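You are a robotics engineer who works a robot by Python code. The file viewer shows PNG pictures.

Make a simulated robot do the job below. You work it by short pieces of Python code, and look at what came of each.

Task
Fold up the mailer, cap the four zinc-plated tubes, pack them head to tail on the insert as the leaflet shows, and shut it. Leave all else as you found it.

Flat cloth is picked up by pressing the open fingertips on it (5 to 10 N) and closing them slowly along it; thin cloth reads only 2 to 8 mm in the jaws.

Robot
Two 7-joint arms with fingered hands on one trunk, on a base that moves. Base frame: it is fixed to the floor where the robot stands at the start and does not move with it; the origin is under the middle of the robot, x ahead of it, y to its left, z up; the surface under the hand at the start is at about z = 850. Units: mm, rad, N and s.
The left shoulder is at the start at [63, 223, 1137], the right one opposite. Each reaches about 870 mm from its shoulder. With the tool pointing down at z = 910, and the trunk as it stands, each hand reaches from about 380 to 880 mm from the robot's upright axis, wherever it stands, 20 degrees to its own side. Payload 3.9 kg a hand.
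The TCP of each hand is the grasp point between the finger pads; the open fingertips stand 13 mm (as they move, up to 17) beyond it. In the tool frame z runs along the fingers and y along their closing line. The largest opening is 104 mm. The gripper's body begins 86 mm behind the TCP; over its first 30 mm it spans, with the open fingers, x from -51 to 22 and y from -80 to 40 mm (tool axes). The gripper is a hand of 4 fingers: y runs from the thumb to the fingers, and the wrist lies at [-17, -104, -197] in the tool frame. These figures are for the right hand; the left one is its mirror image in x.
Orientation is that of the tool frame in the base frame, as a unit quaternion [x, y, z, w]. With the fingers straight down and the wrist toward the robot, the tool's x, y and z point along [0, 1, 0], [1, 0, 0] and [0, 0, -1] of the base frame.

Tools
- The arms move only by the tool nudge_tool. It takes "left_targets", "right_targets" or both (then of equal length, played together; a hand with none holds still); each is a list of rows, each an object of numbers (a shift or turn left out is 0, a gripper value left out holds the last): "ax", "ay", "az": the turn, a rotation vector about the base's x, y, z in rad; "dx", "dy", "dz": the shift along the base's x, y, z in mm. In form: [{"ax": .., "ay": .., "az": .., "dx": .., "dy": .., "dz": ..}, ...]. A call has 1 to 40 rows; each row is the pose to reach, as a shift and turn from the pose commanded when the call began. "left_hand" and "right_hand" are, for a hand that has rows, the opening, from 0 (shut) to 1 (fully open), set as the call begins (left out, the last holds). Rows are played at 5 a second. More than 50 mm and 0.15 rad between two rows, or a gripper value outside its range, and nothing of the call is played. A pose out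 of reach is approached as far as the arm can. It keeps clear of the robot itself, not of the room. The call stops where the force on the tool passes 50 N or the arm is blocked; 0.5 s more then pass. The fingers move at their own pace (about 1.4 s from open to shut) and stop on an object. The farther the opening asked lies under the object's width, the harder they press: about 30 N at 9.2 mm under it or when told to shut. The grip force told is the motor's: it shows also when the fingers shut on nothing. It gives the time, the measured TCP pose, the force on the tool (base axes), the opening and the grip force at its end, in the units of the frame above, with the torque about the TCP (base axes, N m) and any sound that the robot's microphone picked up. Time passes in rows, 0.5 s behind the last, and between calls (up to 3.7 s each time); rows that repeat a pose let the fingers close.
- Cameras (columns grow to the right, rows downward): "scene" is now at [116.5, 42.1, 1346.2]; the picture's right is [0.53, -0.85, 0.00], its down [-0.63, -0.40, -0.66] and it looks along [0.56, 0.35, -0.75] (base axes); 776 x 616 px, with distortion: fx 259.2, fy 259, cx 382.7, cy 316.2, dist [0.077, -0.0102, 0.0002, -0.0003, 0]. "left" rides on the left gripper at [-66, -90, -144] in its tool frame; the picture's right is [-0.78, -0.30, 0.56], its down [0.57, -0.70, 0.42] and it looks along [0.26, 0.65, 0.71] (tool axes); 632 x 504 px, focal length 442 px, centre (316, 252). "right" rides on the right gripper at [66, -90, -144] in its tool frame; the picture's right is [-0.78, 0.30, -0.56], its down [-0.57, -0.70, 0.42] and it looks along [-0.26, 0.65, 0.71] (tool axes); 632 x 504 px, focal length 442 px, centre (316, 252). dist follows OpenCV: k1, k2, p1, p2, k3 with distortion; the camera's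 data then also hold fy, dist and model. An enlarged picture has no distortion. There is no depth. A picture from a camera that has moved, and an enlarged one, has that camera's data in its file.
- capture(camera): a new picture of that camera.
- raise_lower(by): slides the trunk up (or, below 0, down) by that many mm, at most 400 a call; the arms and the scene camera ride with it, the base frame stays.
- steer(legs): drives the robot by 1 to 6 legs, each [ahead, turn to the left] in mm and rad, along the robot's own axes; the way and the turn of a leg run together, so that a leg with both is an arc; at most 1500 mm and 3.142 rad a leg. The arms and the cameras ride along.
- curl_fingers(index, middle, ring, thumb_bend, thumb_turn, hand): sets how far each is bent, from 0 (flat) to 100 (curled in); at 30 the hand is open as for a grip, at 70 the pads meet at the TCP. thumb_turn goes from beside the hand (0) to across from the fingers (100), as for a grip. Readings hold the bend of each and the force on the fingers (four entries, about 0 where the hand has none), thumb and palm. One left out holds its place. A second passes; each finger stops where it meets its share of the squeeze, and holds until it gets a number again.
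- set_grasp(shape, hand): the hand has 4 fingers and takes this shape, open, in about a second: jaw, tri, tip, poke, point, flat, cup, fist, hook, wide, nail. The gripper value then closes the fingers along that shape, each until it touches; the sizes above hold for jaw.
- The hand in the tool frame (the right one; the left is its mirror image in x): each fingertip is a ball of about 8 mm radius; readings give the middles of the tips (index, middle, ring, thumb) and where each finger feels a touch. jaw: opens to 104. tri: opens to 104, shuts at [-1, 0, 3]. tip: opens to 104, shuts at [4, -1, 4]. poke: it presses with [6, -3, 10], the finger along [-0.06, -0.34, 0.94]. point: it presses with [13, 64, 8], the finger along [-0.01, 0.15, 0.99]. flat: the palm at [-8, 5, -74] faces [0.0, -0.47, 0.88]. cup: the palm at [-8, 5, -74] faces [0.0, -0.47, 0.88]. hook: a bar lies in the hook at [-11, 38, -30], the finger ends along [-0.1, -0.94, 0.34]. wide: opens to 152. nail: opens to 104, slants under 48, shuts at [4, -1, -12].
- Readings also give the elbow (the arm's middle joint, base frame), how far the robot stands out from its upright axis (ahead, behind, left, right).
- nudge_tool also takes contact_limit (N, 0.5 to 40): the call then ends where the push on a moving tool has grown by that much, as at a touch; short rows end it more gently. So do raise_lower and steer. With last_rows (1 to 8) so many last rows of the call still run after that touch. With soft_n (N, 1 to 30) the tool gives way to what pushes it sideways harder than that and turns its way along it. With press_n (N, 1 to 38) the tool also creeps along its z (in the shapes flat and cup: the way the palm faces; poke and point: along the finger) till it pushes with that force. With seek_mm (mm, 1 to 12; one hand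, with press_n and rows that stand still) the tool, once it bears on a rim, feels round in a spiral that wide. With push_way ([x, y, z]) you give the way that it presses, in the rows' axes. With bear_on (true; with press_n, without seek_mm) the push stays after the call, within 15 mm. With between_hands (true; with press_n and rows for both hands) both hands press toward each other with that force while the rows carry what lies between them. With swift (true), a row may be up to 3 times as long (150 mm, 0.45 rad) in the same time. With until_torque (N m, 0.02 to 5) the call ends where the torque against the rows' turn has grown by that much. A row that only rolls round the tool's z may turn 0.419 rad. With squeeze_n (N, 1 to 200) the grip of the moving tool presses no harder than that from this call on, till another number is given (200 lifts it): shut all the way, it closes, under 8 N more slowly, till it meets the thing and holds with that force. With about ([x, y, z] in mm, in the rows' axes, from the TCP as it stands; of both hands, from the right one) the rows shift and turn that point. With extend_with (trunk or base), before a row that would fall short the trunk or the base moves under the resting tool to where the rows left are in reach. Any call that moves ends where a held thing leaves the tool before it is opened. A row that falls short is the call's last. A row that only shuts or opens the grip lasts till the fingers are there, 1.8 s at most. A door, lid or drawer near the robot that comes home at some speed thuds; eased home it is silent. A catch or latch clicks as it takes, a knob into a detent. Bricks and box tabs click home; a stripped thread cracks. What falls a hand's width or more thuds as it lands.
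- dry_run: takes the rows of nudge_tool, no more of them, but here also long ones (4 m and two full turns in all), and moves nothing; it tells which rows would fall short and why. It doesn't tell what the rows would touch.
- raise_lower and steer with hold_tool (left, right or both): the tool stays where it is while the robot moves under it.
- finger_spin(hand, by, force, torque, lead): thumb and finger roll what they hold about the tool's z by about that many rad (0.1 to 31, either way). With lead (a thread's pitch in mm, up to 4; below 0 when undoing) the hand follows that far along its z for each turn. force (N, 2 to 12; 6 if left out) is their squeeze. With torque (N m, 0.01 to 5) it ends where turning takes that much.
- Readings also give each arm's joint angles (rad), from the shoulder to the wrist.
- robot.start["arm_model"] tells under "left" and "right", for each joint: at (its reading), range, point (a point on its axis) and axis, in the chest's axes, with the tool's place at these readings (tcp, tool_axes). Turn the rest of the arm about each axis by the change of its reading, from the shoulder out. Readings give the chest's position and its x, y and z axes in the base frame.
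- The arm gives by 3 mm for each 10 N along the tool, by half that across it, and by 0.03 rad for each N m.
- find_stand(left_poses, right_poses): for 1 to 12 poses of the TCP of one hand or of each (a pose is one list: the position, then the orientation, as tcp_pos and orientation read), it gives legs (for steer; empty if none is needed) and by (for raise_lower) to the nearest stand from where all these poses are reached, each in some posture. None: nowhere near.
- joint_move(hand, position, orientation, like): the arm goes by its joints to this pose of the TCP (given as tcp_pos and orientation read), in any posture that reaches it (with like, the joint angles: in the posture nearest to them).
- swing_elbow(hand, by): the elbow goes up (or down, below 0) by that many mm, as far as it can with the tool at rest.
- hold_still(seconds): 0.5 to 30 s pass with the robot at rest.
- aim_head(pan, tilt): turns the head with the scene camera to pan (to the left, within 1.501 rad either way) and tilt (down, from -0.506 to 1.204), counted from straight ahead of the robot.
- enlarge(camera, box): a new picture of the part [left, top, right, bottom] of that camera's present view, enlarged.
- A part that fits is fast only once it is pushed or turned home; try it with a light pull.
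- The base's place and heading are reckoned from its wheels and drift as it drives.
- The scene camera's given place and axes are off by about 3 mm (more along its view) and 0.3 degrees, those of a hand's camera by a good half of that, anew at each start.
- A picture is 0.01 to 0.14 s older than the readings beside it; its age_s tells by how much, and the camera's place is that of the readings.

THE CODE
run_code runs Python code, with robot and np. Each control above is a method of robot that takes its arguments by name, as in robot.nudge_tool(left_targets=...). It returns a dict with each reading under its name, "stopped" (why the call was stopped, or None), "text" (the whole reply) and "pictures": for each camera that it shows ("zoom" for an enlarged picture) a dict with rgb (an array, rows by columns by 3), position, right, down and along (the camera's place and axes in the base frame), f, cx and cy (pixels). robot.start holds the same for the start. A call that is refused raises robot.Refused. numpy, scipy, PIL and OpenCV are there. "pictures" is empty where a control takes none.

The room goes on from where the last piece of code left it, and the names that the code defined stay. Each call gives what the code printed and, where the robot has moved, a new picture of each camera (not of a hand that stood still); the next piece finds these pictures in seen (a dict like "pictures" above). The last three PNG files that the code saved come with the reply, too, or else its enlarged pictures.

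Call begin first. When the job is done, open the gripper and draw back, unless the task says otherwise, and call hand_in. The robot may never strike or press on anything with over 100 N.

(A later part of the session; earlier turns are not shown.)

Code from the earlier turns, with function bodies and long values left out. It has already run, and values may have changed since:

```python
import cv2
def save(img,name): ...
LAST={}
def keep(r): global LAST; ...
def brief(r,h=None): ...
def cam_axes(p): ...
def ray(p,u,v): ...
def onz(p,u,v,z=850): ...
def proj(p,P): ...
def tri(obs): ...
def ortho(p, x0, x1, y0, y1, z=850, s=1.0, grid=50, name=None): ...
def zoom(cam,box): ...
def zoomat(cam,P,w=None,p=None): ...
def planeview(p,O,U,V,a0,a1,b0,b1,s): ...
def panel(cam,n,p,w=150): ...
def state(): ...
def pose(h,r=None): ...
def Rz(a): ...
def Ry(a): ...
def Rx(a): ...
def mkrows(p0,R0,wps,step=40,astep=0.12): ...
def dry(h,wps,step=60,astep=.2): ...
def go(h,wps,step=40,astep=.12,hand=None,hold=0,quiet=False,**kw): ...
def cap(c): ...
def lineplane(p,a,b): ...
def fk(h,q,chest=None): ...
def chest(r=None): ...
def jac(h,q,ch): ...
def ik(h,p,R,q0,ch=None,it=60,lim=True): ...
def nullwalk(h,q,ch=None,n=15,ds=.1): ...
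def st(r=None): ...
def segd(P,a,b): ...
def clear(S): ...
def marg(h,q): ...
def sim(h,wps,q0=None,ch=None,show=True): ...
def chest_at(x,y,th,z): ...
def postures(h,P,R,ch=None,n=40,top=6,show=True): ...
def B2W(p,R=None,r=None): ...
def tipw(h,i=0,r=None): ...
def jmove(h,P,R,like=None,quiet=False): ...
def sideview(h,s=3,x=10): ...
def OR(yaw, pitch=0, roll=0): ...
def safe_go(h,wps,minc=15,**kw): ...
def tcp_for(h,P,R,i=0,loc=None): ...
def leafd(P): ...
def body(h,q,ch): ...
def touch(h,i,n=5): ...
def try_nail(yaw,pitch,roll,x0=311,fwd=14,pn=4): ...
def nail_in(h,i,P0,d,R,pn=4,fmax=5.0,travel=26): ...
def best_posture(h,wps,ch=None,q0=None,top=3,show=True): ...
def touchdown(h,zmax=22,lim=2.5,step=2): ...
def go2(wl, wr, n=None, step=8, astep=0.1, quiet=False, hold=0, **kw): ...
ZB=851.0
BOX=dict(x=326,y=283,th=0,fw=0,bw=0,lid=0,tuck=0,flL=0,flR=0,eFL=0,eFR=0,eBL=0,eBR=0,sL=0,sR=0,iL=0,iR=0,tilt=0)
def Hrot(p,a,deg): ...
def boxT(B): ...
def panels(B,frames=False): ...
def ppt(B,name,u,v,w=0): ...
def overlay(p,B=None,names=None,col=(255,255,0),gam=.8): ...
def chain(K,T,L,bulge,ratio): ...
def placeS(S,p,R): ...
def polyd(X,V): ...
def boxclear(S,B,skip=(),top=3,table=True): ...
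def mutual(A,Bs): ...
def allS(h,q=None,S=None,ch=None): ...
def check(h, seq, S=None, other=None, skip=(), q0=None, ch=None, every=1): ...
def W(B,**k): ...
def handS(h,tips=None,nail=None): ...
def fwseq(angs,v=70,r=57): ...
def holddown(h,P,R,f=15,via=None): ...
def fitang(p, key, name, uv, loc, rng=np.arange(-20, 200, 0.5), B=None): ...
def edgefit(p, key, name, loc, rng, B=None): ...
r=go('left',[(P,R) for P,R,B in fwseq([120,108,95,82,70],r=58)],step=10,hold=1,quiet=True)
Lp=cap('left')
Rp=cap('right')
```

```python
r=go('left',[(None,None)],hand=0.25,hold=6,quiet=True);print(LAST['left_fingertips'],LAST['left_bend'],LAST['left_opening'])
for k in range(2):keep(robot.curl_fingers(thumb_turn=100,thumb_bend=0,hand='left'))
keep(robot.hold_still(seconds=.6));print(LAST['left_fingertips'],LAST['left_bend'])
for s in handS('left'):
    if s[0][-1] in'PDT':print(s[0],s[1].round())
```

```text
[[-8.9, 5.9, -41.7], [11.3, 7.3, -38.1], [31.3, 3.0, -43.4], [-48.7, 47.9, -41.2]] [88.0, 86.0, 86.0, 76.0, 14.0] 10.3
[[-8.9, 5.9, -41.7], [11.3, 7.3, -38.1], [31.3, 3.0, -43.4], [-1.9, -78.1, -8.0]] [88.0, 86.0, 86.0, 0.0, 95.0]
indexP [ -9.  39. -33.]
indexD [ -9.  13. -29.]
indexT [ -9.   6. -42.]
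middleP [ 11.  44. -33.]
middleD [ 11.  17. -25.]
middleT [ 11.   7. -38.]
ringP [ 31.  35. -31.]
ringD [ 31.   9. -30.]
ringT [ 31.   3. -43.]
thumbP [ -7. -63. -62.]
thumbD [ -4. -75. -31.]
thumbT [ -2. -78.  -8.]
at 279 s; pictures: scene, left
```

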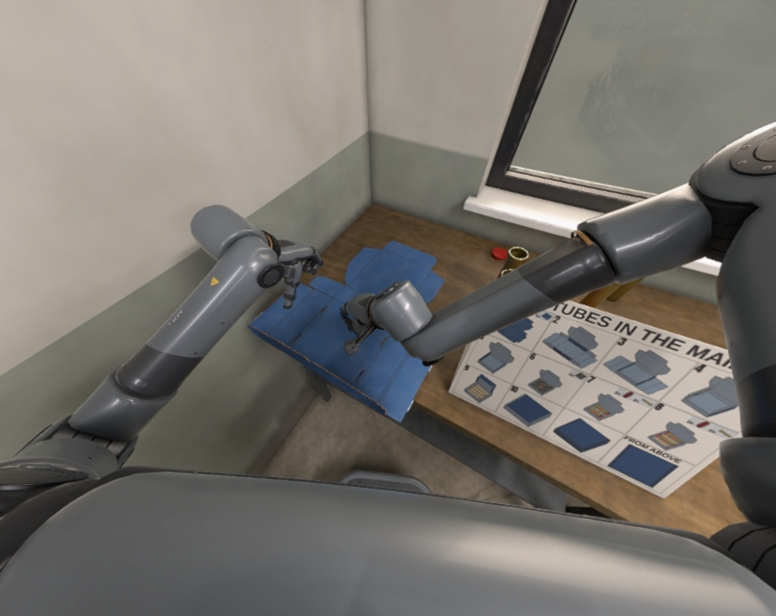

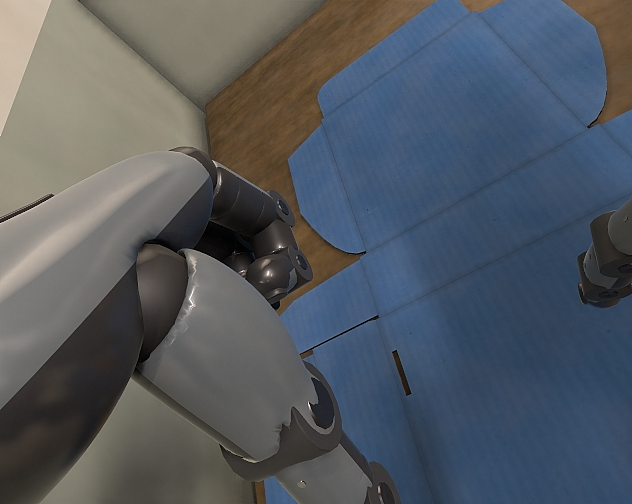

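```python
r=go('left',[(None,None)],hand=0.9,hold=6,quiet=True)
for k in range(2):keep(robot.curl_fingers(thumb_turn=100,thumb_bend=0,hand='left'))
keep(robot.hold_still(seconds=.6));print(LAST['left_fingertips'],LAST['left_bend'])
for s in handS('left'):
    if s[0][-1] in'PDT':print(s[0],s[1].round())
def boxT(B):
    M=np.eye(4);M[:3,:3]=Rz(B['th']).as_matrix();M[:3,3]=[B['x'],B['y'],ZB]
    if B.get('tilt'):M=Hrot((270,290,849.5),np.array([.048,-1,0])/1.001,B['tilt'])@M
    return M
chN=chest_at(45,-55,np.degrees(.2),1250)
BT=W(BOX,tilt=13,bw=-5,lid=-2)
RR=OR(85,0,8)
print('right tilt');qr=check('right',[(tcp_for('right',(300,225,990),RR),RR,BOX),(tcp_for('right',(243,225,920),RR),RR,BOX),(tcp_for('right',(243,225,860),RR),RR,BOX),(tcp_for('right',ppt(BT,'base',-84,-60,9),RR),RR,BT)],ch=chN,skip=[('indexT','*')])
oth=allS('right',qr,ch=chN)
def hookpose(B,u=364,v=130,w=-9.5,yaw=12,pit=-12):
    R=OR(yaw,pit);return tcp_for('left',ppt(B,'flL',u,v,w),R),R,B
seq=[hookpose(BT,395,130,60),hookpose(BT,395,130,-14),hookpose(BT,364,130,-14),hookpose(BT)]
print(ppt(BT,'flL',364,130,0))
seq+=[hookpose(W(BOX,bw=a,lid=min(a*.5,22))) for a in(15,30,50,70,90,100)]
check('left',seq,ch=chN,other=oth,skip=[('indexT','flL'),('middleT','flL')]);
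```

```text
[[-10.4, 28.4, -17.8], [11.1, 30.9, -13.5], [32.4, 25.6, -17.9], [-3.0, -77.9, -7.2]] [68.0, 60.0, 66.0, 0.0, 95.0]
indexP [-10.  57. -42.]
indexD [-10.  43. -19.]
indexT [-10.  28. -18.]
middleP [ 11.  60. -41.]
middleD [ 11.  47. -16.]
middleT [ 11.  31. -14.]
ringP [ 32.  56. -40.]
ringD [ 32.  41. -18.]
ringT [ 32.  26. -18.]
thumbP [ -8. -62. -61.]
thumbD [ -5. -74. -30.]
thumbT [ -3. -78.  -7.]
right tilt
0 [308 162 989] e0 (62, 'flange-leaf') (0.24, 4) [(112, 'indexD-fw'), (119, 'thumbD-eFR'), (139, 'fore-LEAF')] (62, 'palm/cam')
1 [251 162 919] e0 (98, 'fore-leaf') (0.25, 4) [(23, 'indexD-fw'), (29, 'thumbD-eFR'), (74, 'indexD-base')] (126, 'indexK/fore')
2 [251 162 859] e0 (51, 'elbow-leaf') (0.36, 4) [(9, 'thumbD-eFR'), (10, 'thumbD-fw'), (14, 'indexD-base')] (150, 'wrist/cam')
3 [249 162 852] e0 (46, 'elbow-leaf') (0.45, 4) [(13, 'indexD-base'), (16, 'thumbD-eFR'), (16, 'thumbD-fw')] (154, 'wrist/cam')
[684.56569919 414.77020959 918.67120255]
0 [676 418 970] e0 (113, 'wrist-wall') (0.38, 4) [(55, 'middleD-flL'), (57, 'indexD-lid'), (57, 'indexD-tuck')] (170, 'elbow/middleK')
1 [684 419 896] e0 (105, 'palm-table') (0.73, 6) [(0, 'thumbT-flL'), (7, 'thumbT-lid'), (26, 'indexT-tuck')] (149, 'elbow/middleK')
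2 [653 419 893] e0 (102, 'palm-table') (0.77, 6) [(0, 'thumbT-flL'), (7, 'thumbT-lid'), (28, 'indexP-tuck')] (145, 'elbow/indexK')
3 [653 419 898] e0 (107, 'palm-table') (0.76, 6) [(3, 'indexD-flL'), (10, 'thumbT-lid'), (28, 'index2-tuck')] (146, 'elbow/indexK')
4 [645 419 920] e0 (111, 'wrist-wall') (0.7, 6) [(2, 'ringT-flL'), (20, 'indexT-lid'), (28, 'index1-tuck')] (153, 'elbow/indexK')
5 [601 419 998] e0 (106, 'elbow-wall') (0.48, 6) [(1, 'ringT-flL'), (20, 'indexT-lid'), (26, 'index1-tuck')] (181, 'elbow/indexK')
6 [ 514  419 1066] e0 (79, 'elbow-wall') (0.27, 6) [(1, 'ringT-flL'), (19, 'palm-tuck'), (20, 'indexT-lid')] (215, 'elbow/indexK')
7 [ 430  419 1090] e0 (74, 'elbow-wall') (0.15, 6) [(1, 'ringT-flL'), (15, 'palm-tuck'), (20, 'indexT-lid')] (228, 'upper/cam')
8 [ 343  419 1083] e0 (79, 'elbow-wall') (0.08, 6) [(2, 'ringT-flL'), (10, 'thumb1-tuck'), (20, 'indexT-lid')] (228, 'upper/cam')
9 [ 302  419 1069] e1 (96, 'wrist-wall') (0.0, 4) [(3, 'ringT-flL'), (11, 'thumb1-tuck'), (21, 'indexT-lid')] (206, 'upper/cam')
at 284 s; pictures: scene, left
```

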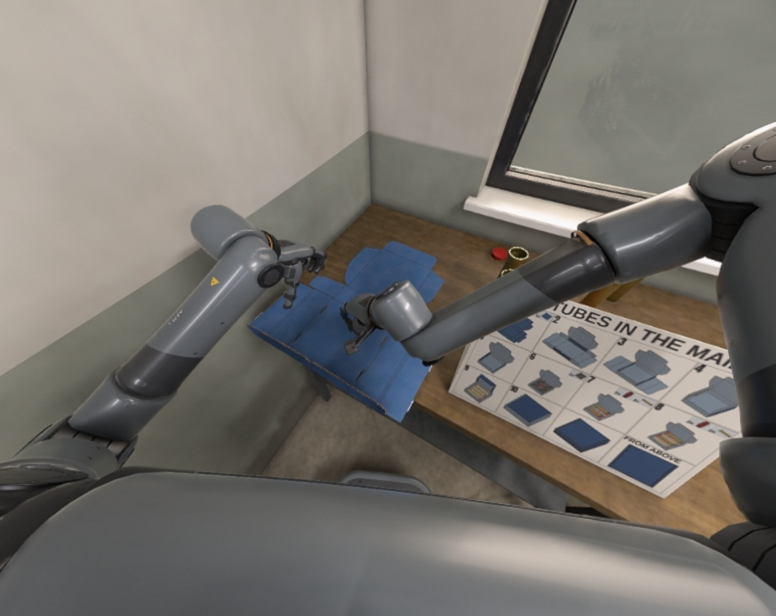

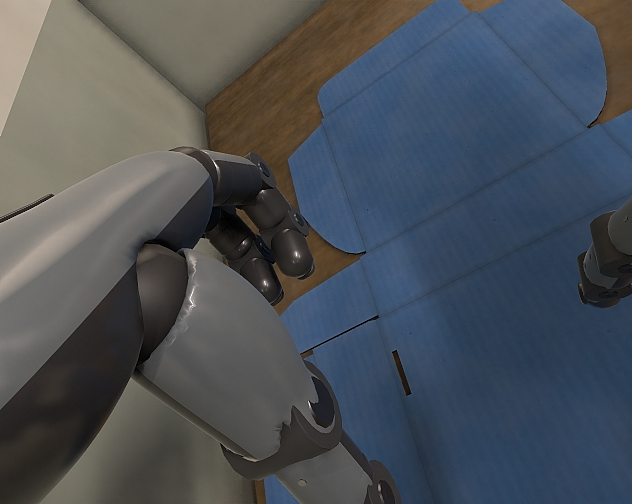

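```python
safe_go('left',[((500,400,1020),OR(12,-12))],quiet=True);st()
r=keep(robot.steer(legs=[[0,-0.24],[72,0]],hold_tool='both'));brief(r);st()
for h in('left','right'):print(clear(body(h,LAST[h+'_joint angles'],chest())))
keep(robot.aim_head(pan=0.45,tilt=1.0))
save(np.hstack([overlay(cap('left')),overlay(cap('right'))]),'a.png')
```

```text
base [-31.8, -72.0, 0.465] chest [-32.3, -72.4, 1287.8] out [772.0, 242.0, 405.0, 366.0] elb [100.7, 357.5, 1144.7] [428.0, -170.9, 1362.2] 
 qL [0.822, 0.539, -0.49, 1.386, 0.723, -1.461, 0.305] 
 qR [1.705, 0.707, -2.03, 2.178, 0.48, -0.785, 1.758]
t=290.0 stop=None
 left pos=[502.8, 397.4, 1020.5] q=[0.627, 0.771, -0.083, -0.065] F=[-0.6, 0.7, 0.6] T=[-0.02, -0.03, 0.01] open=92.5 g=0.0 ff=[0.1, 0.0, 0.1, 0.0, 0.0, 0.0]
 right pos=[322.5, 191.8, 976.0] q=[0.22, 0.975, 0.001, -0.001] F=[-0.1, -0.5, -0.6] T=[-0.01, -0.01, 0.05] open=95.9 g=0.1 ff=[0.0, 0.0, 0.1, 0.0, 0.0, 0.0]
  stops so far: 2
base [37.9, -58.6, 0.22] chest [37.6, -57.2, 1283.2] out [635.0, 235.0, 507.0, 287.0] elb [112.4, 401.1, 1103.1] [452.4, -169.1, 1343.4] 
 qL [0.276, 0.826, -0.113, 1.95, 0.761, -1.588, 0.417] 
 qR [1.751, 0.386, -1.929, 2.155, 0.531, -0.869, 1.761]
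(95, 'elbow-wall')
(157, 'fore-leaf')
at 291 s; pictures: scene, left, a.png
```

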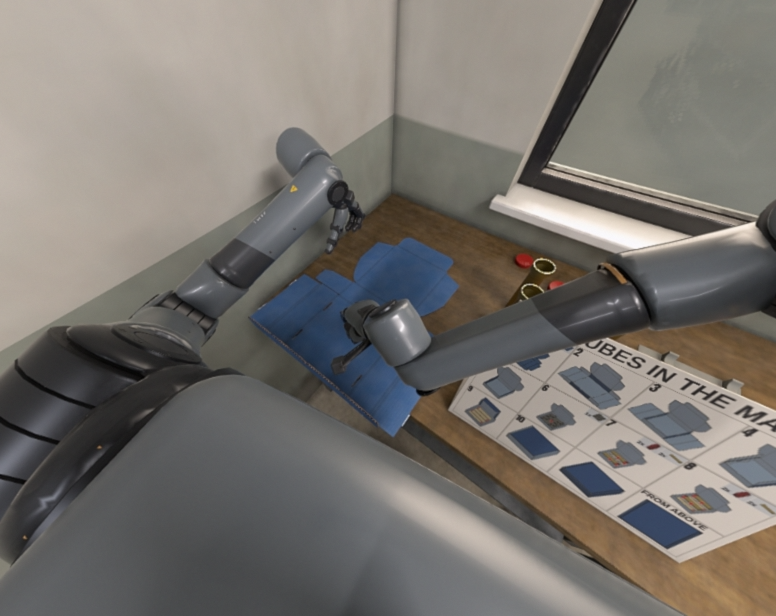

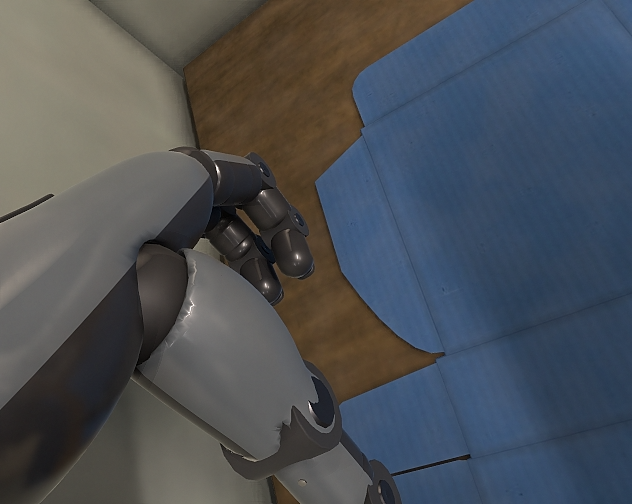

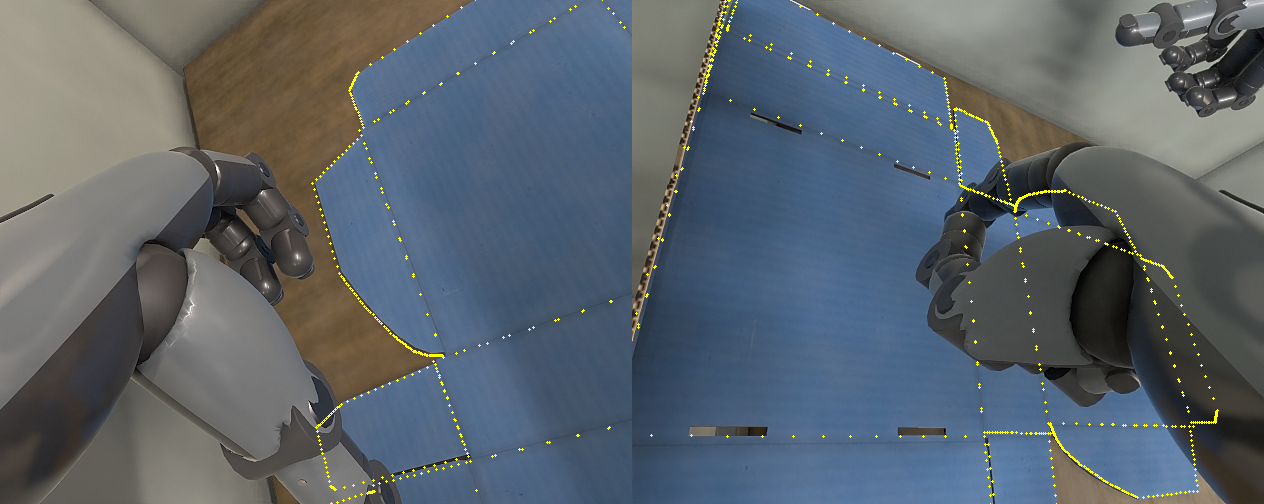

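```python
keep(robot.raise_lower(by=-45,hold_tool='both'));st()
def hookpose(B,u=360,v=130,w=-9.5,yaw=12,pit=-20):
    R=OR(yaw,pit);return tcp_for('left',ppt(B,'flL',u,v,w),R),R,B
check('left',[hookpose(BT,400,130,60),hookpose(BT,400,130,-16),hookpose(BT,360,130,-14),hookpose(BT)],skip=[('indexT','flL'),('middleT','flL')])
RR=OR(85,0,8)
check('right',[(tcp_for('right',(243,225,930),RR),RR,BOX),(tcp_for('right',(243,225,860),RR),RR,BOX)],skip=[('indexT','*')])
```

```text
base [37.8, -58.6, 0.22] chest [39.0, -56.0, 1240.7] out [636.0, 235.0, 511.0, 290.0] elb [126.5, 406.5, 1071.5] [445.0, -180.2, 1339.4] 
 qL [0.342, 0.85, -0.073, 1.974, 0.819, -1.682, 0.431] 
 qR [1.845, 0.449, -1.861, 2.224, 0.658, -0.866, 1.721]
0 [680 417 975] e0 (91, 'elbow-wall') (0.34, 6) [(55, 'indexD-tuck'), (56, 'indexD-lid'), (56, 'middleD-flL')] (69, 'elbow/indexK')
1 [688 418 900] e0 (107, 'palm-table') (0.29, 4) [(12, 'thumbT-flL'), (16, 'thumbT-lid'), (27, 'indexT-tuck')] (52, 'elbow/palm')
2 [648 418 897] e0 (104, 'palm-table') (0.58, 6) [(6, 'index2-flL'), (18, 'thumbT-lid'), (29, 'indexP-tuck')] (-23, 'elbow/indexK')
3 [647 418 902] e0 (106, 'wrist-wall') (0.57, 6) [(2, 'index2-flL'), (20, 'indexT-lid'), (29, 'indexP-tuck')] (-23, 'elbow/indexK')
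0 [251 162 929] e0 (110, 'fore-leaf') (0.25, 4) [(29, 'indexD-fw'), (38, 'thumbD-eFR'), (84, 'indexD-base')] (164, 'indexK/upper')
1 [251 162 859] e0 (54, 'elbow-leaf') (0.33, 4) [(9, 'thumbD-eFR'), (10, 'thumbD-fw'), (14, 'indexD-base')] (199, 'indexK/elbow')
at 293 s; pictures: scene
```

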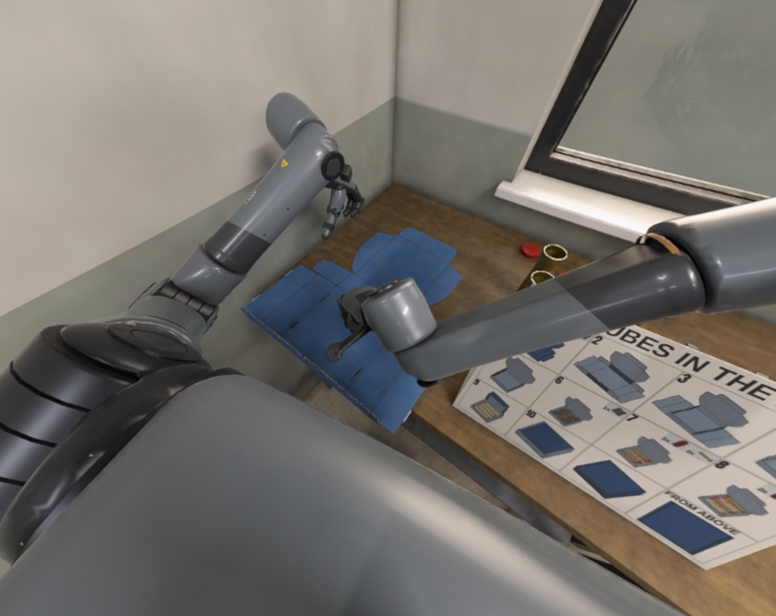

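```python
safe_go('right',[(tcp_for('right',(246,225,960),RR),RR),(tcp_for('right',(244,225,868),RR),RR)],step=20,contact_limit=3)
sq=[hookpose(BT,400,130,60,pit=-17),hookpose(BT,395,130,-16,pit=-17),hookpose(BT,361,130,-14,pit=-17),hookpose(BT,pit=-17)]
check('left',sq,skip=[('indexT','flL'),('middleT','flL')])
sim('left',[s[:2] for s in sq]);
```

```text
t=299.8 stop=None
 right pos=[252.1, 163.1, 866.6] q=[0.045, 0.997, 0.0, -0.07] F=[-0.8, 0.4, 0.2] T=[-0.03, -0.01, -0.02] open=95.9 g=0.2 ff=[0.0, 0.0, 0.1, 0.0, 0.0, 0.0]
  right joints allow a turn about the tool's z of: [0.873, -1.92]
  stops so far: 2
  q [1.491, 0.405, -2.014, 2.128, 0.286, -0.613, 1.532] clear (54, 'elbow-leaf')
0 [680 418 973] e0 (89, 'elbow-wall') (0.35, 6) [(56, 'indexD-tuck'), (56, 'middleD-flL'), (57, 'indexD-lid')] (156, 'upper/wrist')
1 [683 418 897] e0 (105, 'palm-table') (0.66, 6) [(7, 'thumbT-flL'), (12, 'thumbT-lid'), (27, 'indexT-tuck')] (140, 'upper/wrist')
2 [649 418 896] e0 (104, 'palm-table') (0.7, 6) [(5, 'index2-flL'), (13, 'thumbT-lid'), (29, 'indexP-tuck')] (137, 'elbow/indexK')
3 [648 418 900] e0 (108, 'wrist-wall') (0.68, 6) [(1, 'index2-flL'), (17, 'thumbT-lid'), (28, 'indexP-tuck')] (138, 'elbow/indexK')
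   [680. 418. 973.] q [ 1.01  0.6  -0.46  0.9   0.79 -1.4   0.2 ] elb [ 297.  339. 1148.] err 0 clear (89, 'elbow-wall') marg (0.35, 6)
   [683. 418. 897.] q [ 1.    0.52 -0.51  0.71  0.79 -1.22  0.15] elb [ 304.  319. 1135.] err 0 clear (89, 'elbow-wall') marg (0.35, 6)
   [649. 418. 896.] q [ 0.81  0.61 -0.45  1.03  0.75 -1.31  0.23] elb [ 262.  348. 1102.] err 0 clear (89, 'elbow-wall') marg (0.35, 6)
   [648. 418. 900.] q [ 0.81  0.62 -0.45  1.05  0.75 -1.32  0.24] elb [ 260.  350. 1102.] err 0 clear (89, 'elbow-wall') marg (0.35, 6)
at 300 s; pictures: scene, right
```

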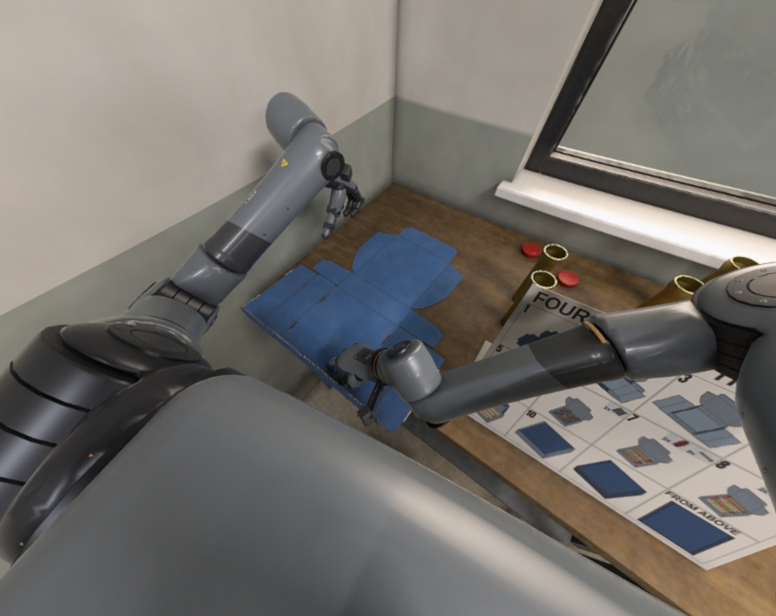

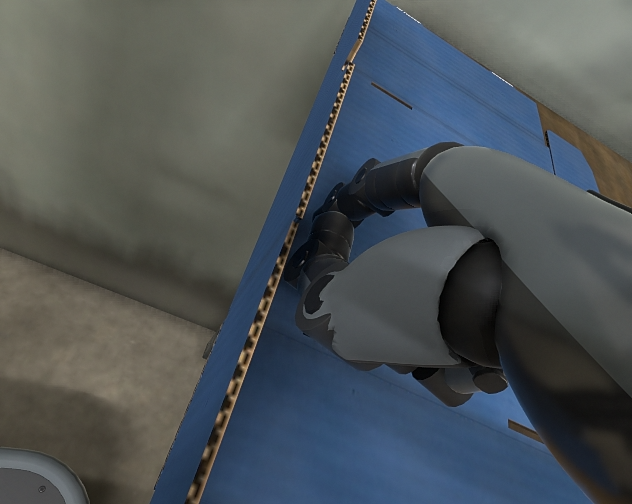

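```python
P,R,_=hookpose(BT,400,130,75,pit=-17)
safe_go('left',[(P,R)],quiet=True)
r=touchdown('right',zmax=14,lim=2.5);print(r['stopped'],tipw('right').round(1))
for k in range(3):
    r=go('right',[(pose('right')[0]+[0,0,-3],None)],step=1,hold=2,quiet=True);print(tipw('right').round(1),r['right_mean force'])
```

```text
stopped in row 6 (right hand): the force on the tool changed by as much as was asked; the commanded pose now lies on the row's line, as far along as the tool got [244.1 226.9 859.5]
[243.5 226.7 858.6] [-0.25, -1.06, 3.33]
[244.1 227.1 855.6] [0.25, -0.87, 5.72]
[242.9 227.4 854. ] [0.89, 0.27, 5.22]
at 308 s; pictures: scene, right, left
```

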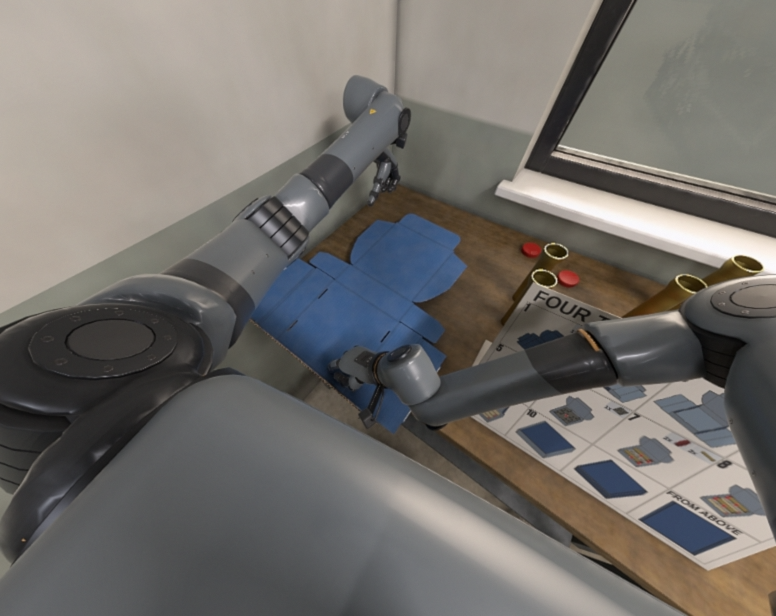

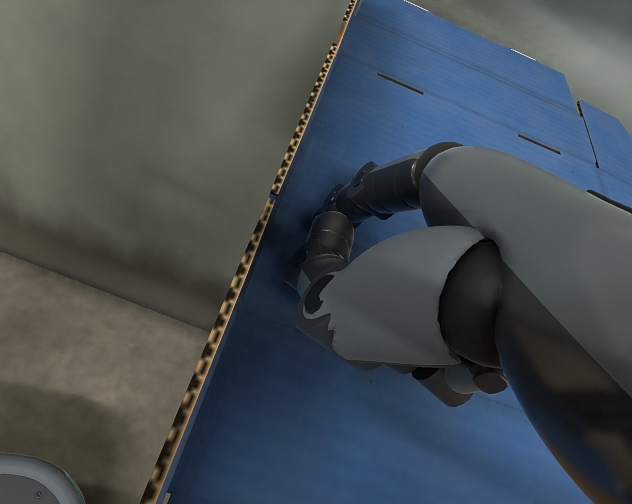

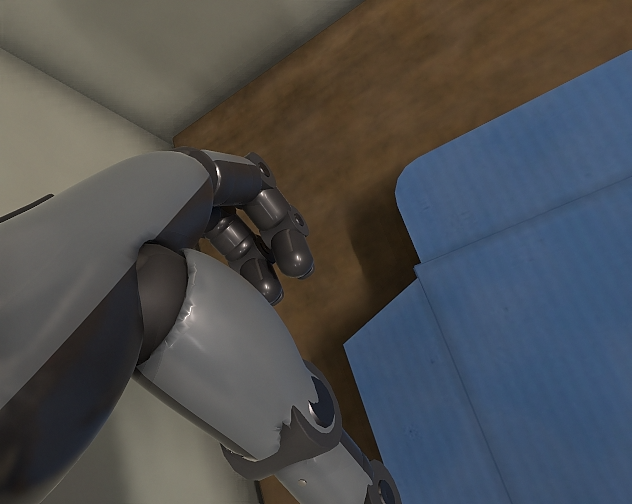

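```python
from scipy.optimize import least_squares
def fitbox(B,obs,keys,prior=None,show=True):
    # obs: (pic,panel,(u,v[,w]),(px,py))
    def res(x):
        Bq=W(B,**dict(zip(keys,x)));Fm=panels(Bq,True);e=[]
        for p,n,l,uv in obs:
            l=list(l)+[0]*(3-len(l));e+=list((proj(p,(Fm[n]@np.array(l+[1.]))[:3])-uv)*442/p['f'])
        for k,s in(prior or {}).items():e.append((Bq[k]-B[k])/s)
        return e
    s=least_squares(res,[B[k] for k in keys]);Bq=W(B,**{k:round(float(v),1) for k,v in zip(keys,s.x)})
    if show:print({k:Bq[k] for k in keys},'res',np.round(s.fun,1))
    return Bq
Lp=seen['left'];Rp=seen['right']
BT=fitbox(BT,[(Lp,'flL',(365,161,1.5),(344,345)),(Lp,'flL',(386,102.5,1.5),(417,278)),(Rp,'eBL',(116,215.5,1.5),(579,101)),(Rp,'base',(110,112.5,1.5),(597,167))],['x','y','th','tilt','bw','lid'],prior=dict(x=1,y=1,th=.3,lid=1))
print(ppt(BT,'flL',376,130,0))
save(np.hstack([overlay(Lp,BT),overlay(Rp,BT)]),'a.png')
sq=[hookpose(BT,397,130,30,pit=-19),hookpose(BT,397,130,-16,pit=-19),hookpose(BT,362,130,-14,pit=-19),hookpose(BT,pit=-19)]
check('left',sq,skip=[('indexT','flL'),('middleT','flL')])
```

```text
{'x': 328.3, 'y': 284.0, 'th': 0.1, 'tilt': 8.8, 'bw': -5.3, 'lid': -1.9} res [-0.6 -1.   0.7  0.5  0.9 -0.1 -2.  -1.3  1.3 -1.   0.2  0.1]
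[701.59661906 414.62294897 887.20670119]
0 [688 418 910] e0 (109, 'wrist-wall') (0.52, 4) [(30, 'ringT-flL'), (32, 'indexT-lid'), (34, 'indexD-tuck')] (146, 'upper/wrist')
1 [689 418 864] e4 (72, 'palm-table') (0.27, 4) [(2, 'thumbT-flL'), (6, 'middleD-TABLE'), (8, 'thumbT-lid')] (143, 'upper/wrist')
2 [654 418 865] e15 (69, 'palm-table') (0.0, 4) [(3, 'middleD-TABLE'), (3, 'thumbT-flL'), (13, 'thumbT-lid')] (118, 'elbow/wrist')
3 [652 418 870] e17 (73, 'palm-table') (0.0, 4) [(6, 'middleD-TABLE'), (7, 'thumbT-flL'), (17, 'thumbT-lid')] (120, 'elbow/wrist')
at 308 s; pictures: a.png
```

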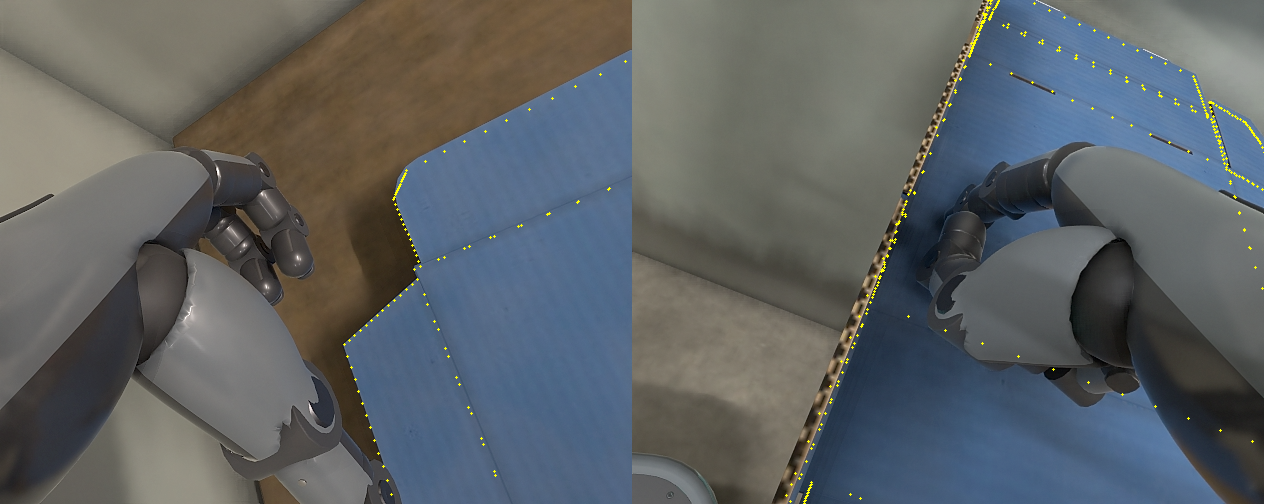

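```python
r=go('right',[(pose('right')[0]+[0,0,-3],None)],step=1,hold=2,quiet=True);print(tipw('right').round(1),r['right_mean force'])
Lp=cap('left');Rp=cap('right')
save(np.hstack([Lp['rgb'],Rp['rgb']]),'a.png')
```

```text
[244.  226.9 851.2] [0.64, -0.12, 5.11]
at 309 s; pictures: scene, right, a.png
```

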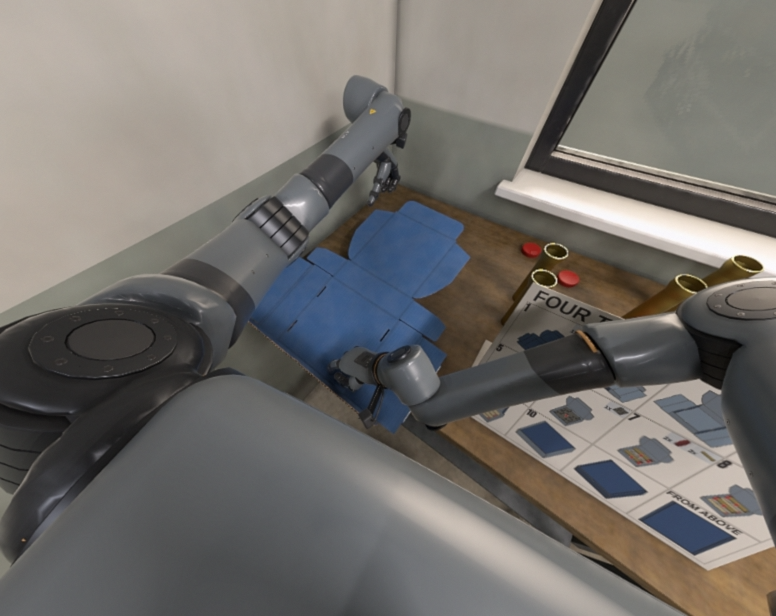

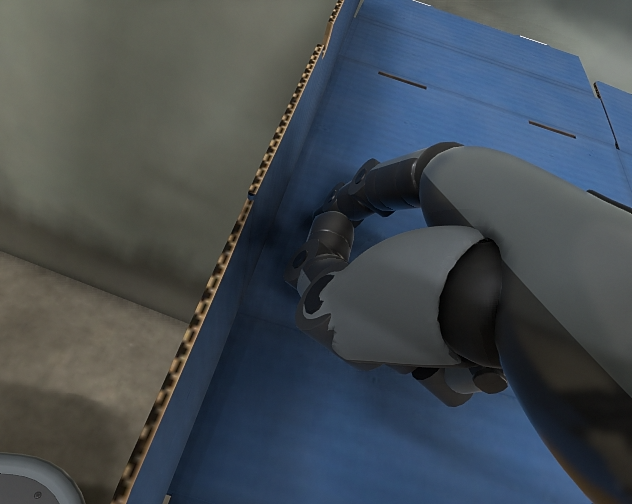

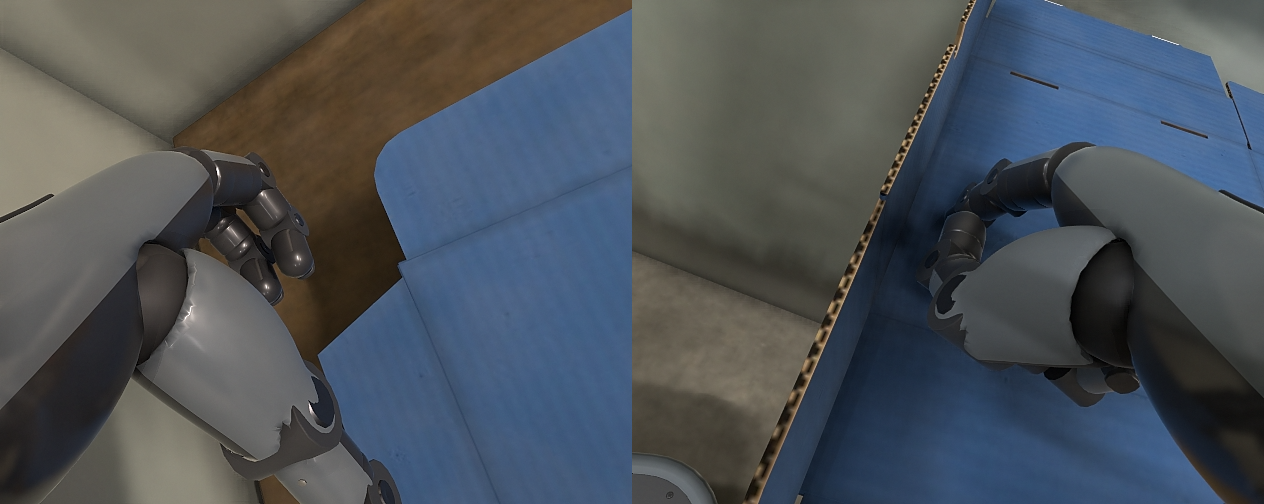

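```python
BT=fitbox(W(BT,tilt=13),[(Lp,'flL',(365,161,1.5),(319,355)),(Lp,'flL',(386,102.5,1.5),(403,277)),(Rp,'eBL',(116,215.5,1.5),(595,84)),(Rp,'base',(110,112.5,1.5),(617,149))],['x','y','th','tilt','bw','lid'],prior=dict(x=1,y=1,th=.3,lid=1))
print(ppt(BT,'flL',376,130,0))
sq=[hookpose(BT,397,130,30,pit=-17),hookpose(BT,396,130,-16,pit=-17),hookpose(BT,363,130,-14,pit=-17),hookpose(BT,362,130,-10,pit=-17)]
check('left',sq,skip=[('indexT','flL'),('middleT','flL')])
t=dry('left',[s[:2] for s in sq])
if 'every row' in t:
    r=go('left',[s[:2] for s in sq],step=8,contact_limit=4);print(tipw('left').round(1))
```

```text
{'x': 327.9, 'y': 281.8, 'th': 0.3, 'tilt': 13.3, 'bw': -3.6, 'lid': -1.8} res [-0.4 -1.8 -0.2 -0.7  0.6 -1.9 -3.2 -1.2 -0.4 -2.2  0.6  0.1]
[695.3945648  413.43496762 929.34895194]
0 [678 417 953] e0 (111, 'wrist-wall') (0.64, 6) [(31, 'ringT-flL'), (32, 'indexT-lid'), (33, 'indexD-tuck')] (163, 'upper/wrist')
1 [684 417 908] e0 (111, 'wrist-wall') (0.7, 4) [(10, 'thumbT-flL'), (15, 'thumbT-lid'), (27, 'indexT-tuck')] (152, 'upper/wrist')
2 [651 417 905] e0 (110, 'wrist-wall') (0.67, 6) [(7, 'ringT-flL'), (16, 'thumbT-lid'), (28, 'indexP-tuck')] (151, 'elbow/indexK')
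3 [649 417 909] e0 (110, 'wrist-wall') (0.66, 6) [(4, 'index2-flL'), (20, 'thumbT-lid'), (28, 'indexP-tuck')] (152, 'elbow/indexK')
every row is in reach
left fingertips at the last pose, as now bent (base frame): [[682.0, 415.0, 918.0], [679.0, 436.0, 912.0], [672.0, 456.0, 919.0], [579.0, 400.0, 939.0]]
t=314.4 stop=None
 left pos=[649.2, 416.2, 908.6] q=[0.624, 0.767, -0.114, -0.093] F=[0.3, 0.9, 0.1] T=[-0.01, 0.0, 0.01] open=92.5 g=0.0 ff=[0.0, 0.0, 0.1, 0.0, 0.1, 0.0]
  right_touch: [[9.3, 69.0, 5.9], None, None, None]
  left joints allow a turn about the tool's z of: [0.524, -1.222]
  stops so far: 2
[683.  412.6 917.4]
at 314 s; pictures: scene, left
```

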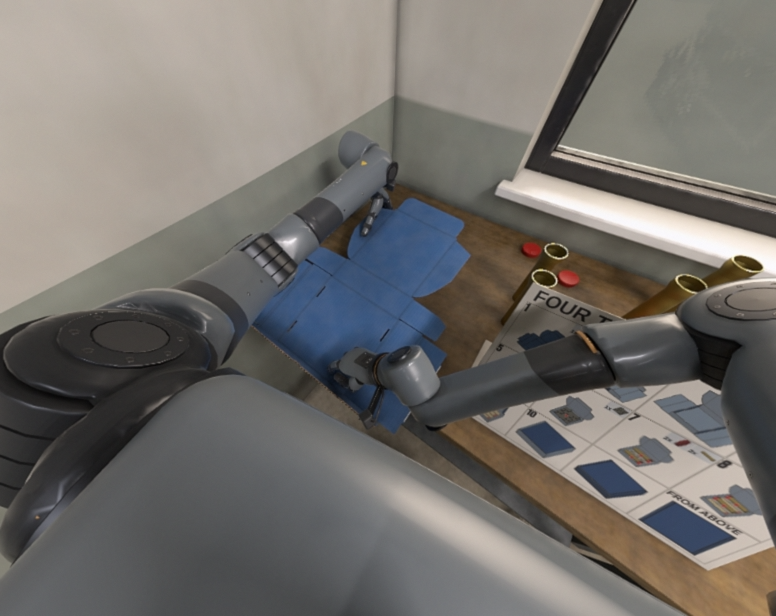

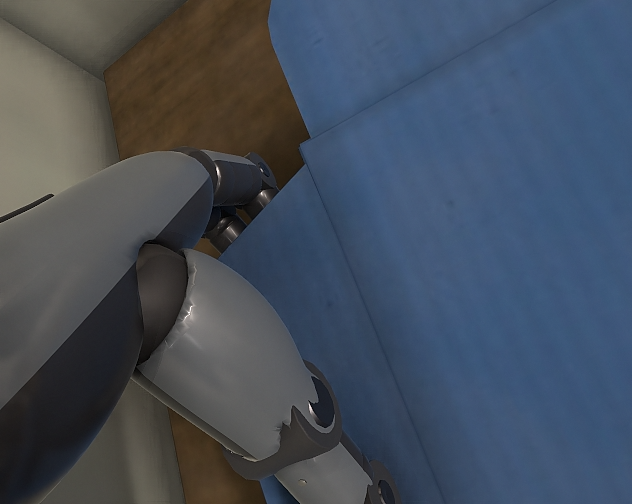

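```python
r=go('right',[(pose('right')[0]+[1,0,12],None)],step=1.5,quiet=True);r=go('right',[(pose('right')[0]+[20,0,10],None)],quiet=True);brief(r,'left')
BOX.update(x=327.5,y=283.5,th=0.1)
SR=handS('right')
for P,R in[((340,200),OR(85)),((330,185),OR(75,25)),((320,178),OR(80,35)),((320,160),OR(80,30)),((330,150),OR(80,20))]:
    p=tcp_for('right',(*P,859),R);q,e,w,m=sim('right',[(p+[0,0,40],R),(p,R)],show=False);A=allS('right',q)
    print(P,e.round(),w,m)
    for a,l in((0,0),(100,22),(118,25),(133,28)):print('    ',a,boxclear(A,W(BOX,bw=a,lid=l),[('indexT','*'),('indexD','TABLE'),('indexD','base'),('indexD','sR')]))
```

```text
t=317.5 stop=None
 left pos=[649.5, 416.3, 908.2] q=[0.624, 0.768, -0.115, -0.092] F=[-0.3, -0.3, -0.4] T=[0.02, 0.05, 0.01] open=92.4 g=0.2 ff=[0.4, 0.1, 0.0, 0.0, 0.1, 0.0]
  left_touch: [[-10.1, 24.8, -25.3], None, None, None]
  right joints allow a turn about the tool's z of: [1.222, -1.92]
  stops so far: 2
(340, 200) 0.0 (63, 'fore-leaf') (0.33, 4)
     0 [(25, 'thumbT-base'), (25, 'thumbT-sR'), (28, 'thumbT-TABLE')]
     100 [(3, 'palm-flR'), (21, 'ringK-lid'), (25, 'thumbT-base')]
     118 [(-17, 'palm-flR'), (3, 'middleK-lid'), (18, 'ring1-eBR')]
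     133 [(-7, 'middle1-flR'), (-5, 'index1-lid'), (6, 'ringP-eBR')]
(330, 185) 0.0 (17, 'elbow-leaf') (0.35, 4)
     0 [(0, 'thumbD-sR'), (2, 'thumbD-TABLE'), (4, 'thumbP-iR')]
     100 [(0, 'thumbD-sR'), (2, 'thumbD-TABLE'), (4, 'thumbP-iR')]
     118 [(0, 'thumbD-sR'), (2, 'thumbD-TABLE'), (4, 'thumbP-iR')]
     133 [(-1, 'indexK-flR'), (0, 'thumbD-sR'), (2, 'thumbD-TABLE')]
(320, 178) 0.0 (4, 'palm-table') (0.38, 4)
     0 [(-13, 'thumbP-iR'), (-11, 'thumb2-tR'), (-11, 'thumbD-sR')]
     100 [(-13, 'thumbP-iR'), (-11, 'thumb2-tR'), (-11, 'thumbD-sR')]
     118 [(-13, 'thumbP-iR'), (-11, 'thumb2-tR'), (-11, 'thumbD-sR')]
     133 [(-13, 'thumbP-iR'), (-11, 'thumb2-tR'), (-11, 'thumbD-sR')]
(320, 160) 0.0 (15, 'palm-table') (0.35, 4)
     0 [(-6, 'thumbD-tR'), (-5, 'thumbD-iR'), (-5, 'thumbD-sR')]
     100 [(-6, 'thumbD-tR'), (-5, 'thumbD-iR'), (-5, 'thumbD-sR')]
     118 [(-6, 'thumbD-tR'), (-5, 'thumbD-iR'), (-5, 'thumbD-sR')]
     133 [(-6, 'thumbD-tR'), (-5, 'thumbD-iR'), (-5, 'thumbD-sR')]
(330, 150) 0.0 (30, 'elbow-leaf') (0.3, 4)
     0 [(5, 'thumbD-iR'), (7, 'thumbD-tR'), (8, 'thumbD-TABLE')]
     100 [(5, 'thumbD-iR'), (7, 'thumbD-tR'), (8, 'thumbD-TABLE')]
     118 [(5, 'thumbD-iR'), (7, 'thumbD-tR'), (8, 'thumbD-TABLE')]
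     133 [(5, 'thumbD-iR'), (7, 'thumbD-tR'), (8, 'thumbD-TABLE')]
at 317 s; pictures: scene, right
```

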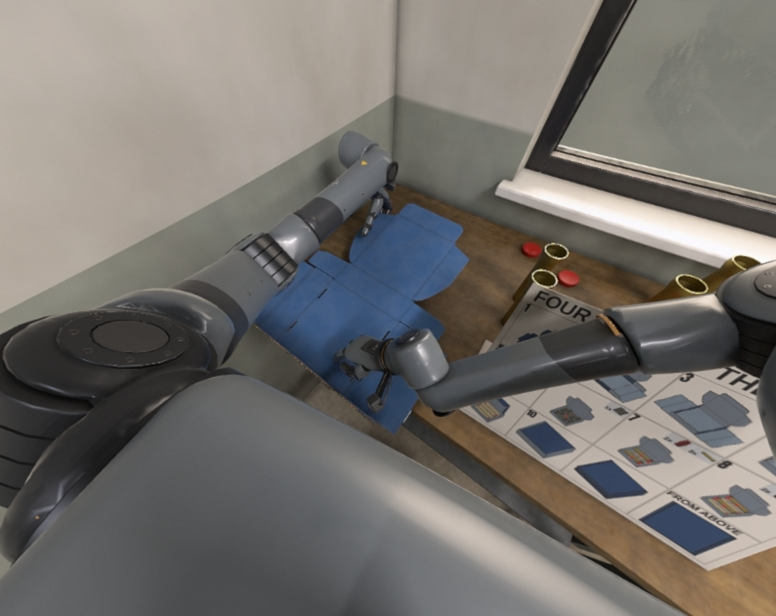

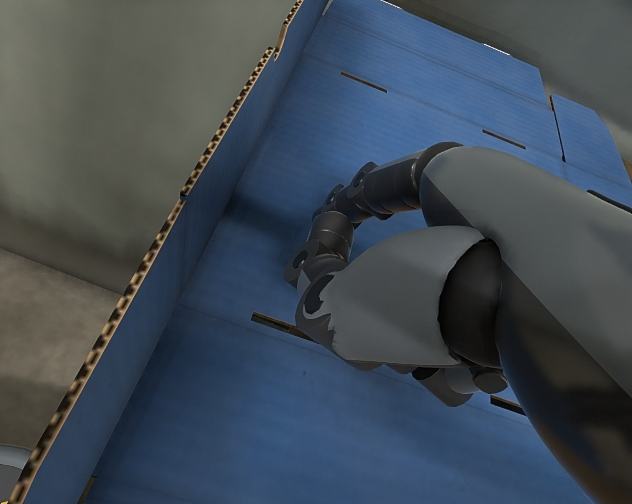

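```python
RR=OR(75);Pt=tcp_for('right',(335,240,871),RR)
safe_go('right',[(Pt+[0,0,5],RR),(Pt,RR)],quiet=True)
touchdown('right',lim=3,step=3)
r=go('right',[(None,None)],hold=8,press_n=18,bear_on=True,quiet=True);print('hold',tipw('right').round(1),r['right_ft_force'])
def lidel(a): return float(np.interp(a,[0,15,25,60,130],[0,4,11,13,16]))
def pullseq(angs,pit=None,u=361,lid0=0):
    return [hookpose(W(BOX,bw=a,lid=lid0+lidel(a)),u=u,pit=(-17 if pit is None else pit)) for a in angs]
sq=pullseq([13,20,30,40,50,60,70,80,88])
check('left',sq,skip=[('indexT','flL'),('middleT','flL')]);print(tipw('left').round(1),[ppt(s[2],'flL',361,130,-9.5).round() for s in sq[:2]])
for s in sq[-1:]:print(boxclear(allS('right'),s[2],[('index','base'),('index','TABLE')]))
```

```text
hold [334.  241.1 858.4] [-1.7, -5.1, 14.4]
0 [647 417 900] e0 (108, 'palm-table') (0.69, 6) [(3, 'ringT-flL'), (20, 'indexT-lid'), (28, 'index1-tuck')] (145, 'elbow/indexK')
1 [634 417 941] e0 (109, 'wrist-wall') (0.57, 6) [(2, 'ringT-flL'), (20, 'indexT-lid'), (27, 'index1-tuck')] (160, 'elbow/indexK')
2 [606 417 989] e0 (108, 'wrist-wall') (0.43, 6) [(1, 'ringT-flL'), (20, 'indexT-lid'), (27, 'index1-tuck')] (180, 'elbow/indexK')
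3 [ 576  417 1024] e0 (105, 'elbow-wall') (0.33, 6) [(1, 'ringT-flL'), (20, 'indexT-lid'), (25, 'indexK-tuck')] (195, 'upper/cam')
4 [ 540  417 1052] e0 (92, 'elbow-wall') (0.23, 6) [(1, 'ringT-flL'), (20, 'indexT-lid'), (23, 'palm-tuck')] (205, 'upper/cam')
5 [ 500  417 1073] e0 (81, 'elbow-wall') (0.15, 6) [(1, 'ringT-flL'), (17, 'palm-tuck'), (20, 'indexT-lid')] (215, 'upper/cam')
6 [ 457  417 1086] e0 (75, 'elbow-wall') (0.08, 6) [(1, 'ringT-flL'), (15, 'palm-tuck'), (20, 'indexT-lid')] (223, 'upper/cam')
7 [ 412  417 1092] e0 (74, 'elbow-wall') (0.03, 6) [(1, 'ringT-flL'), (14, 'palm-tuck'), (20, 'indexT-lid')] (231, 'upper/cam')
8 [ 376  417 1091] e0 (77, 'elbow-wall') (0.0, 6) [(1, 'ringT-flL'), (12, 'thumb1-tuck'), (20, 'indexT-lid')] (236, 'upper/cam')
[682.2 413.5 919. ] [array([682., 414., 909.]), array([668., 414., 950.])]
[(23, 'thumbT-base'), (25, 'thumbT-TABLE'), (27, 'thumbD-sR')]
at 322 s; pictures: scene, right
```

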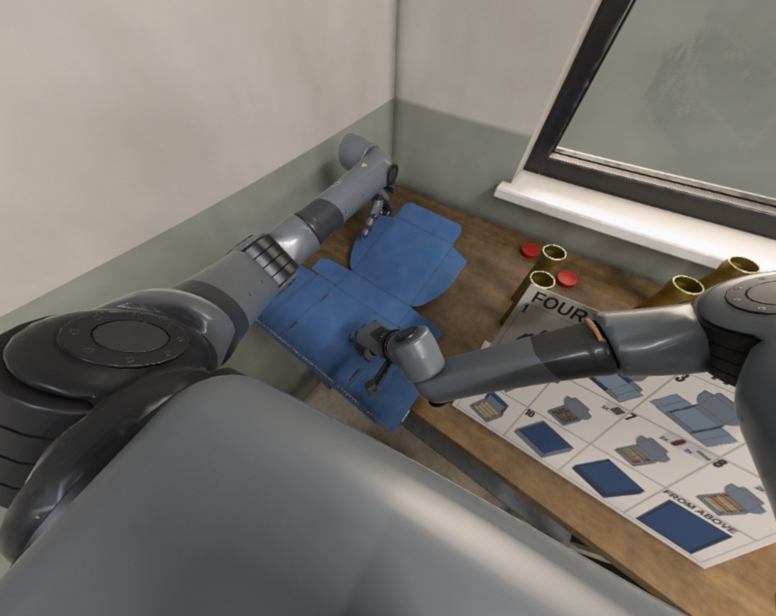

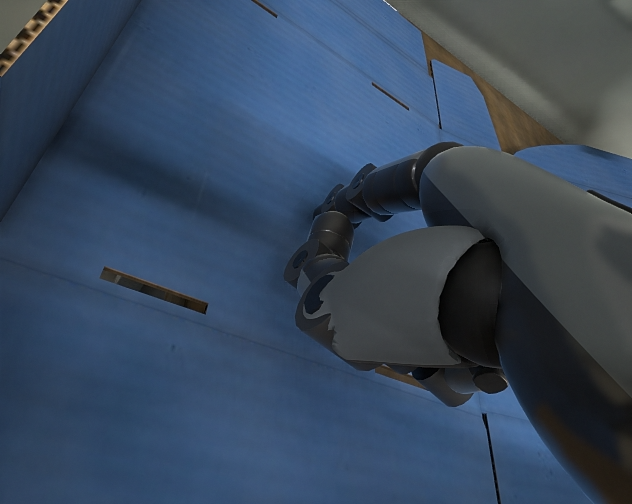

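```python
def pullseq(angs,u=361,lid0=0):
    return [hookpose(W(BOX,bw=a,lid=lid0+lidel(a)),u=u,pit=float(np.interp(a,[15,50,90,130],[-17,-5,-5,-30]))) for a in angs]
for angs in([17,21],[26,31],[37,43]):
    r=go('left',[s[:2] for s in pullseq(angs)],step=12,hold=2,quiet=True);print(angs[-1],r['left_mean force'],r['left_finger forces'],r.get('left_touch'))
save(np.hstack([overlay(cap('left'),W(BOX,bw=43,lid=12)),overlay(cap('right'),W(BOX,bw=43,lid=12))]),'a.png')
```

```text
21 [0.5, 0.03, -0.8] [1.0, 0.0, 0.1, 0.0, 0.0, 0.0] [[-10.1, 23.5, -22.5], None, None, None]
31 [0.19, 0.41, -1.25] [1.2, 0.0, 0.1, 0.0, 0.0, 0.1] [[-8.7, 24.6, -21.6], None, None, None]
43 [0.52, 0.48, -0.91] [1.1, 0.1, 0.1, 0.0, 0.1, 0.0] [[-8.1, 23.0, -21.4], None, None, None]
at 328 s; pictures: scene, left, a.png
```

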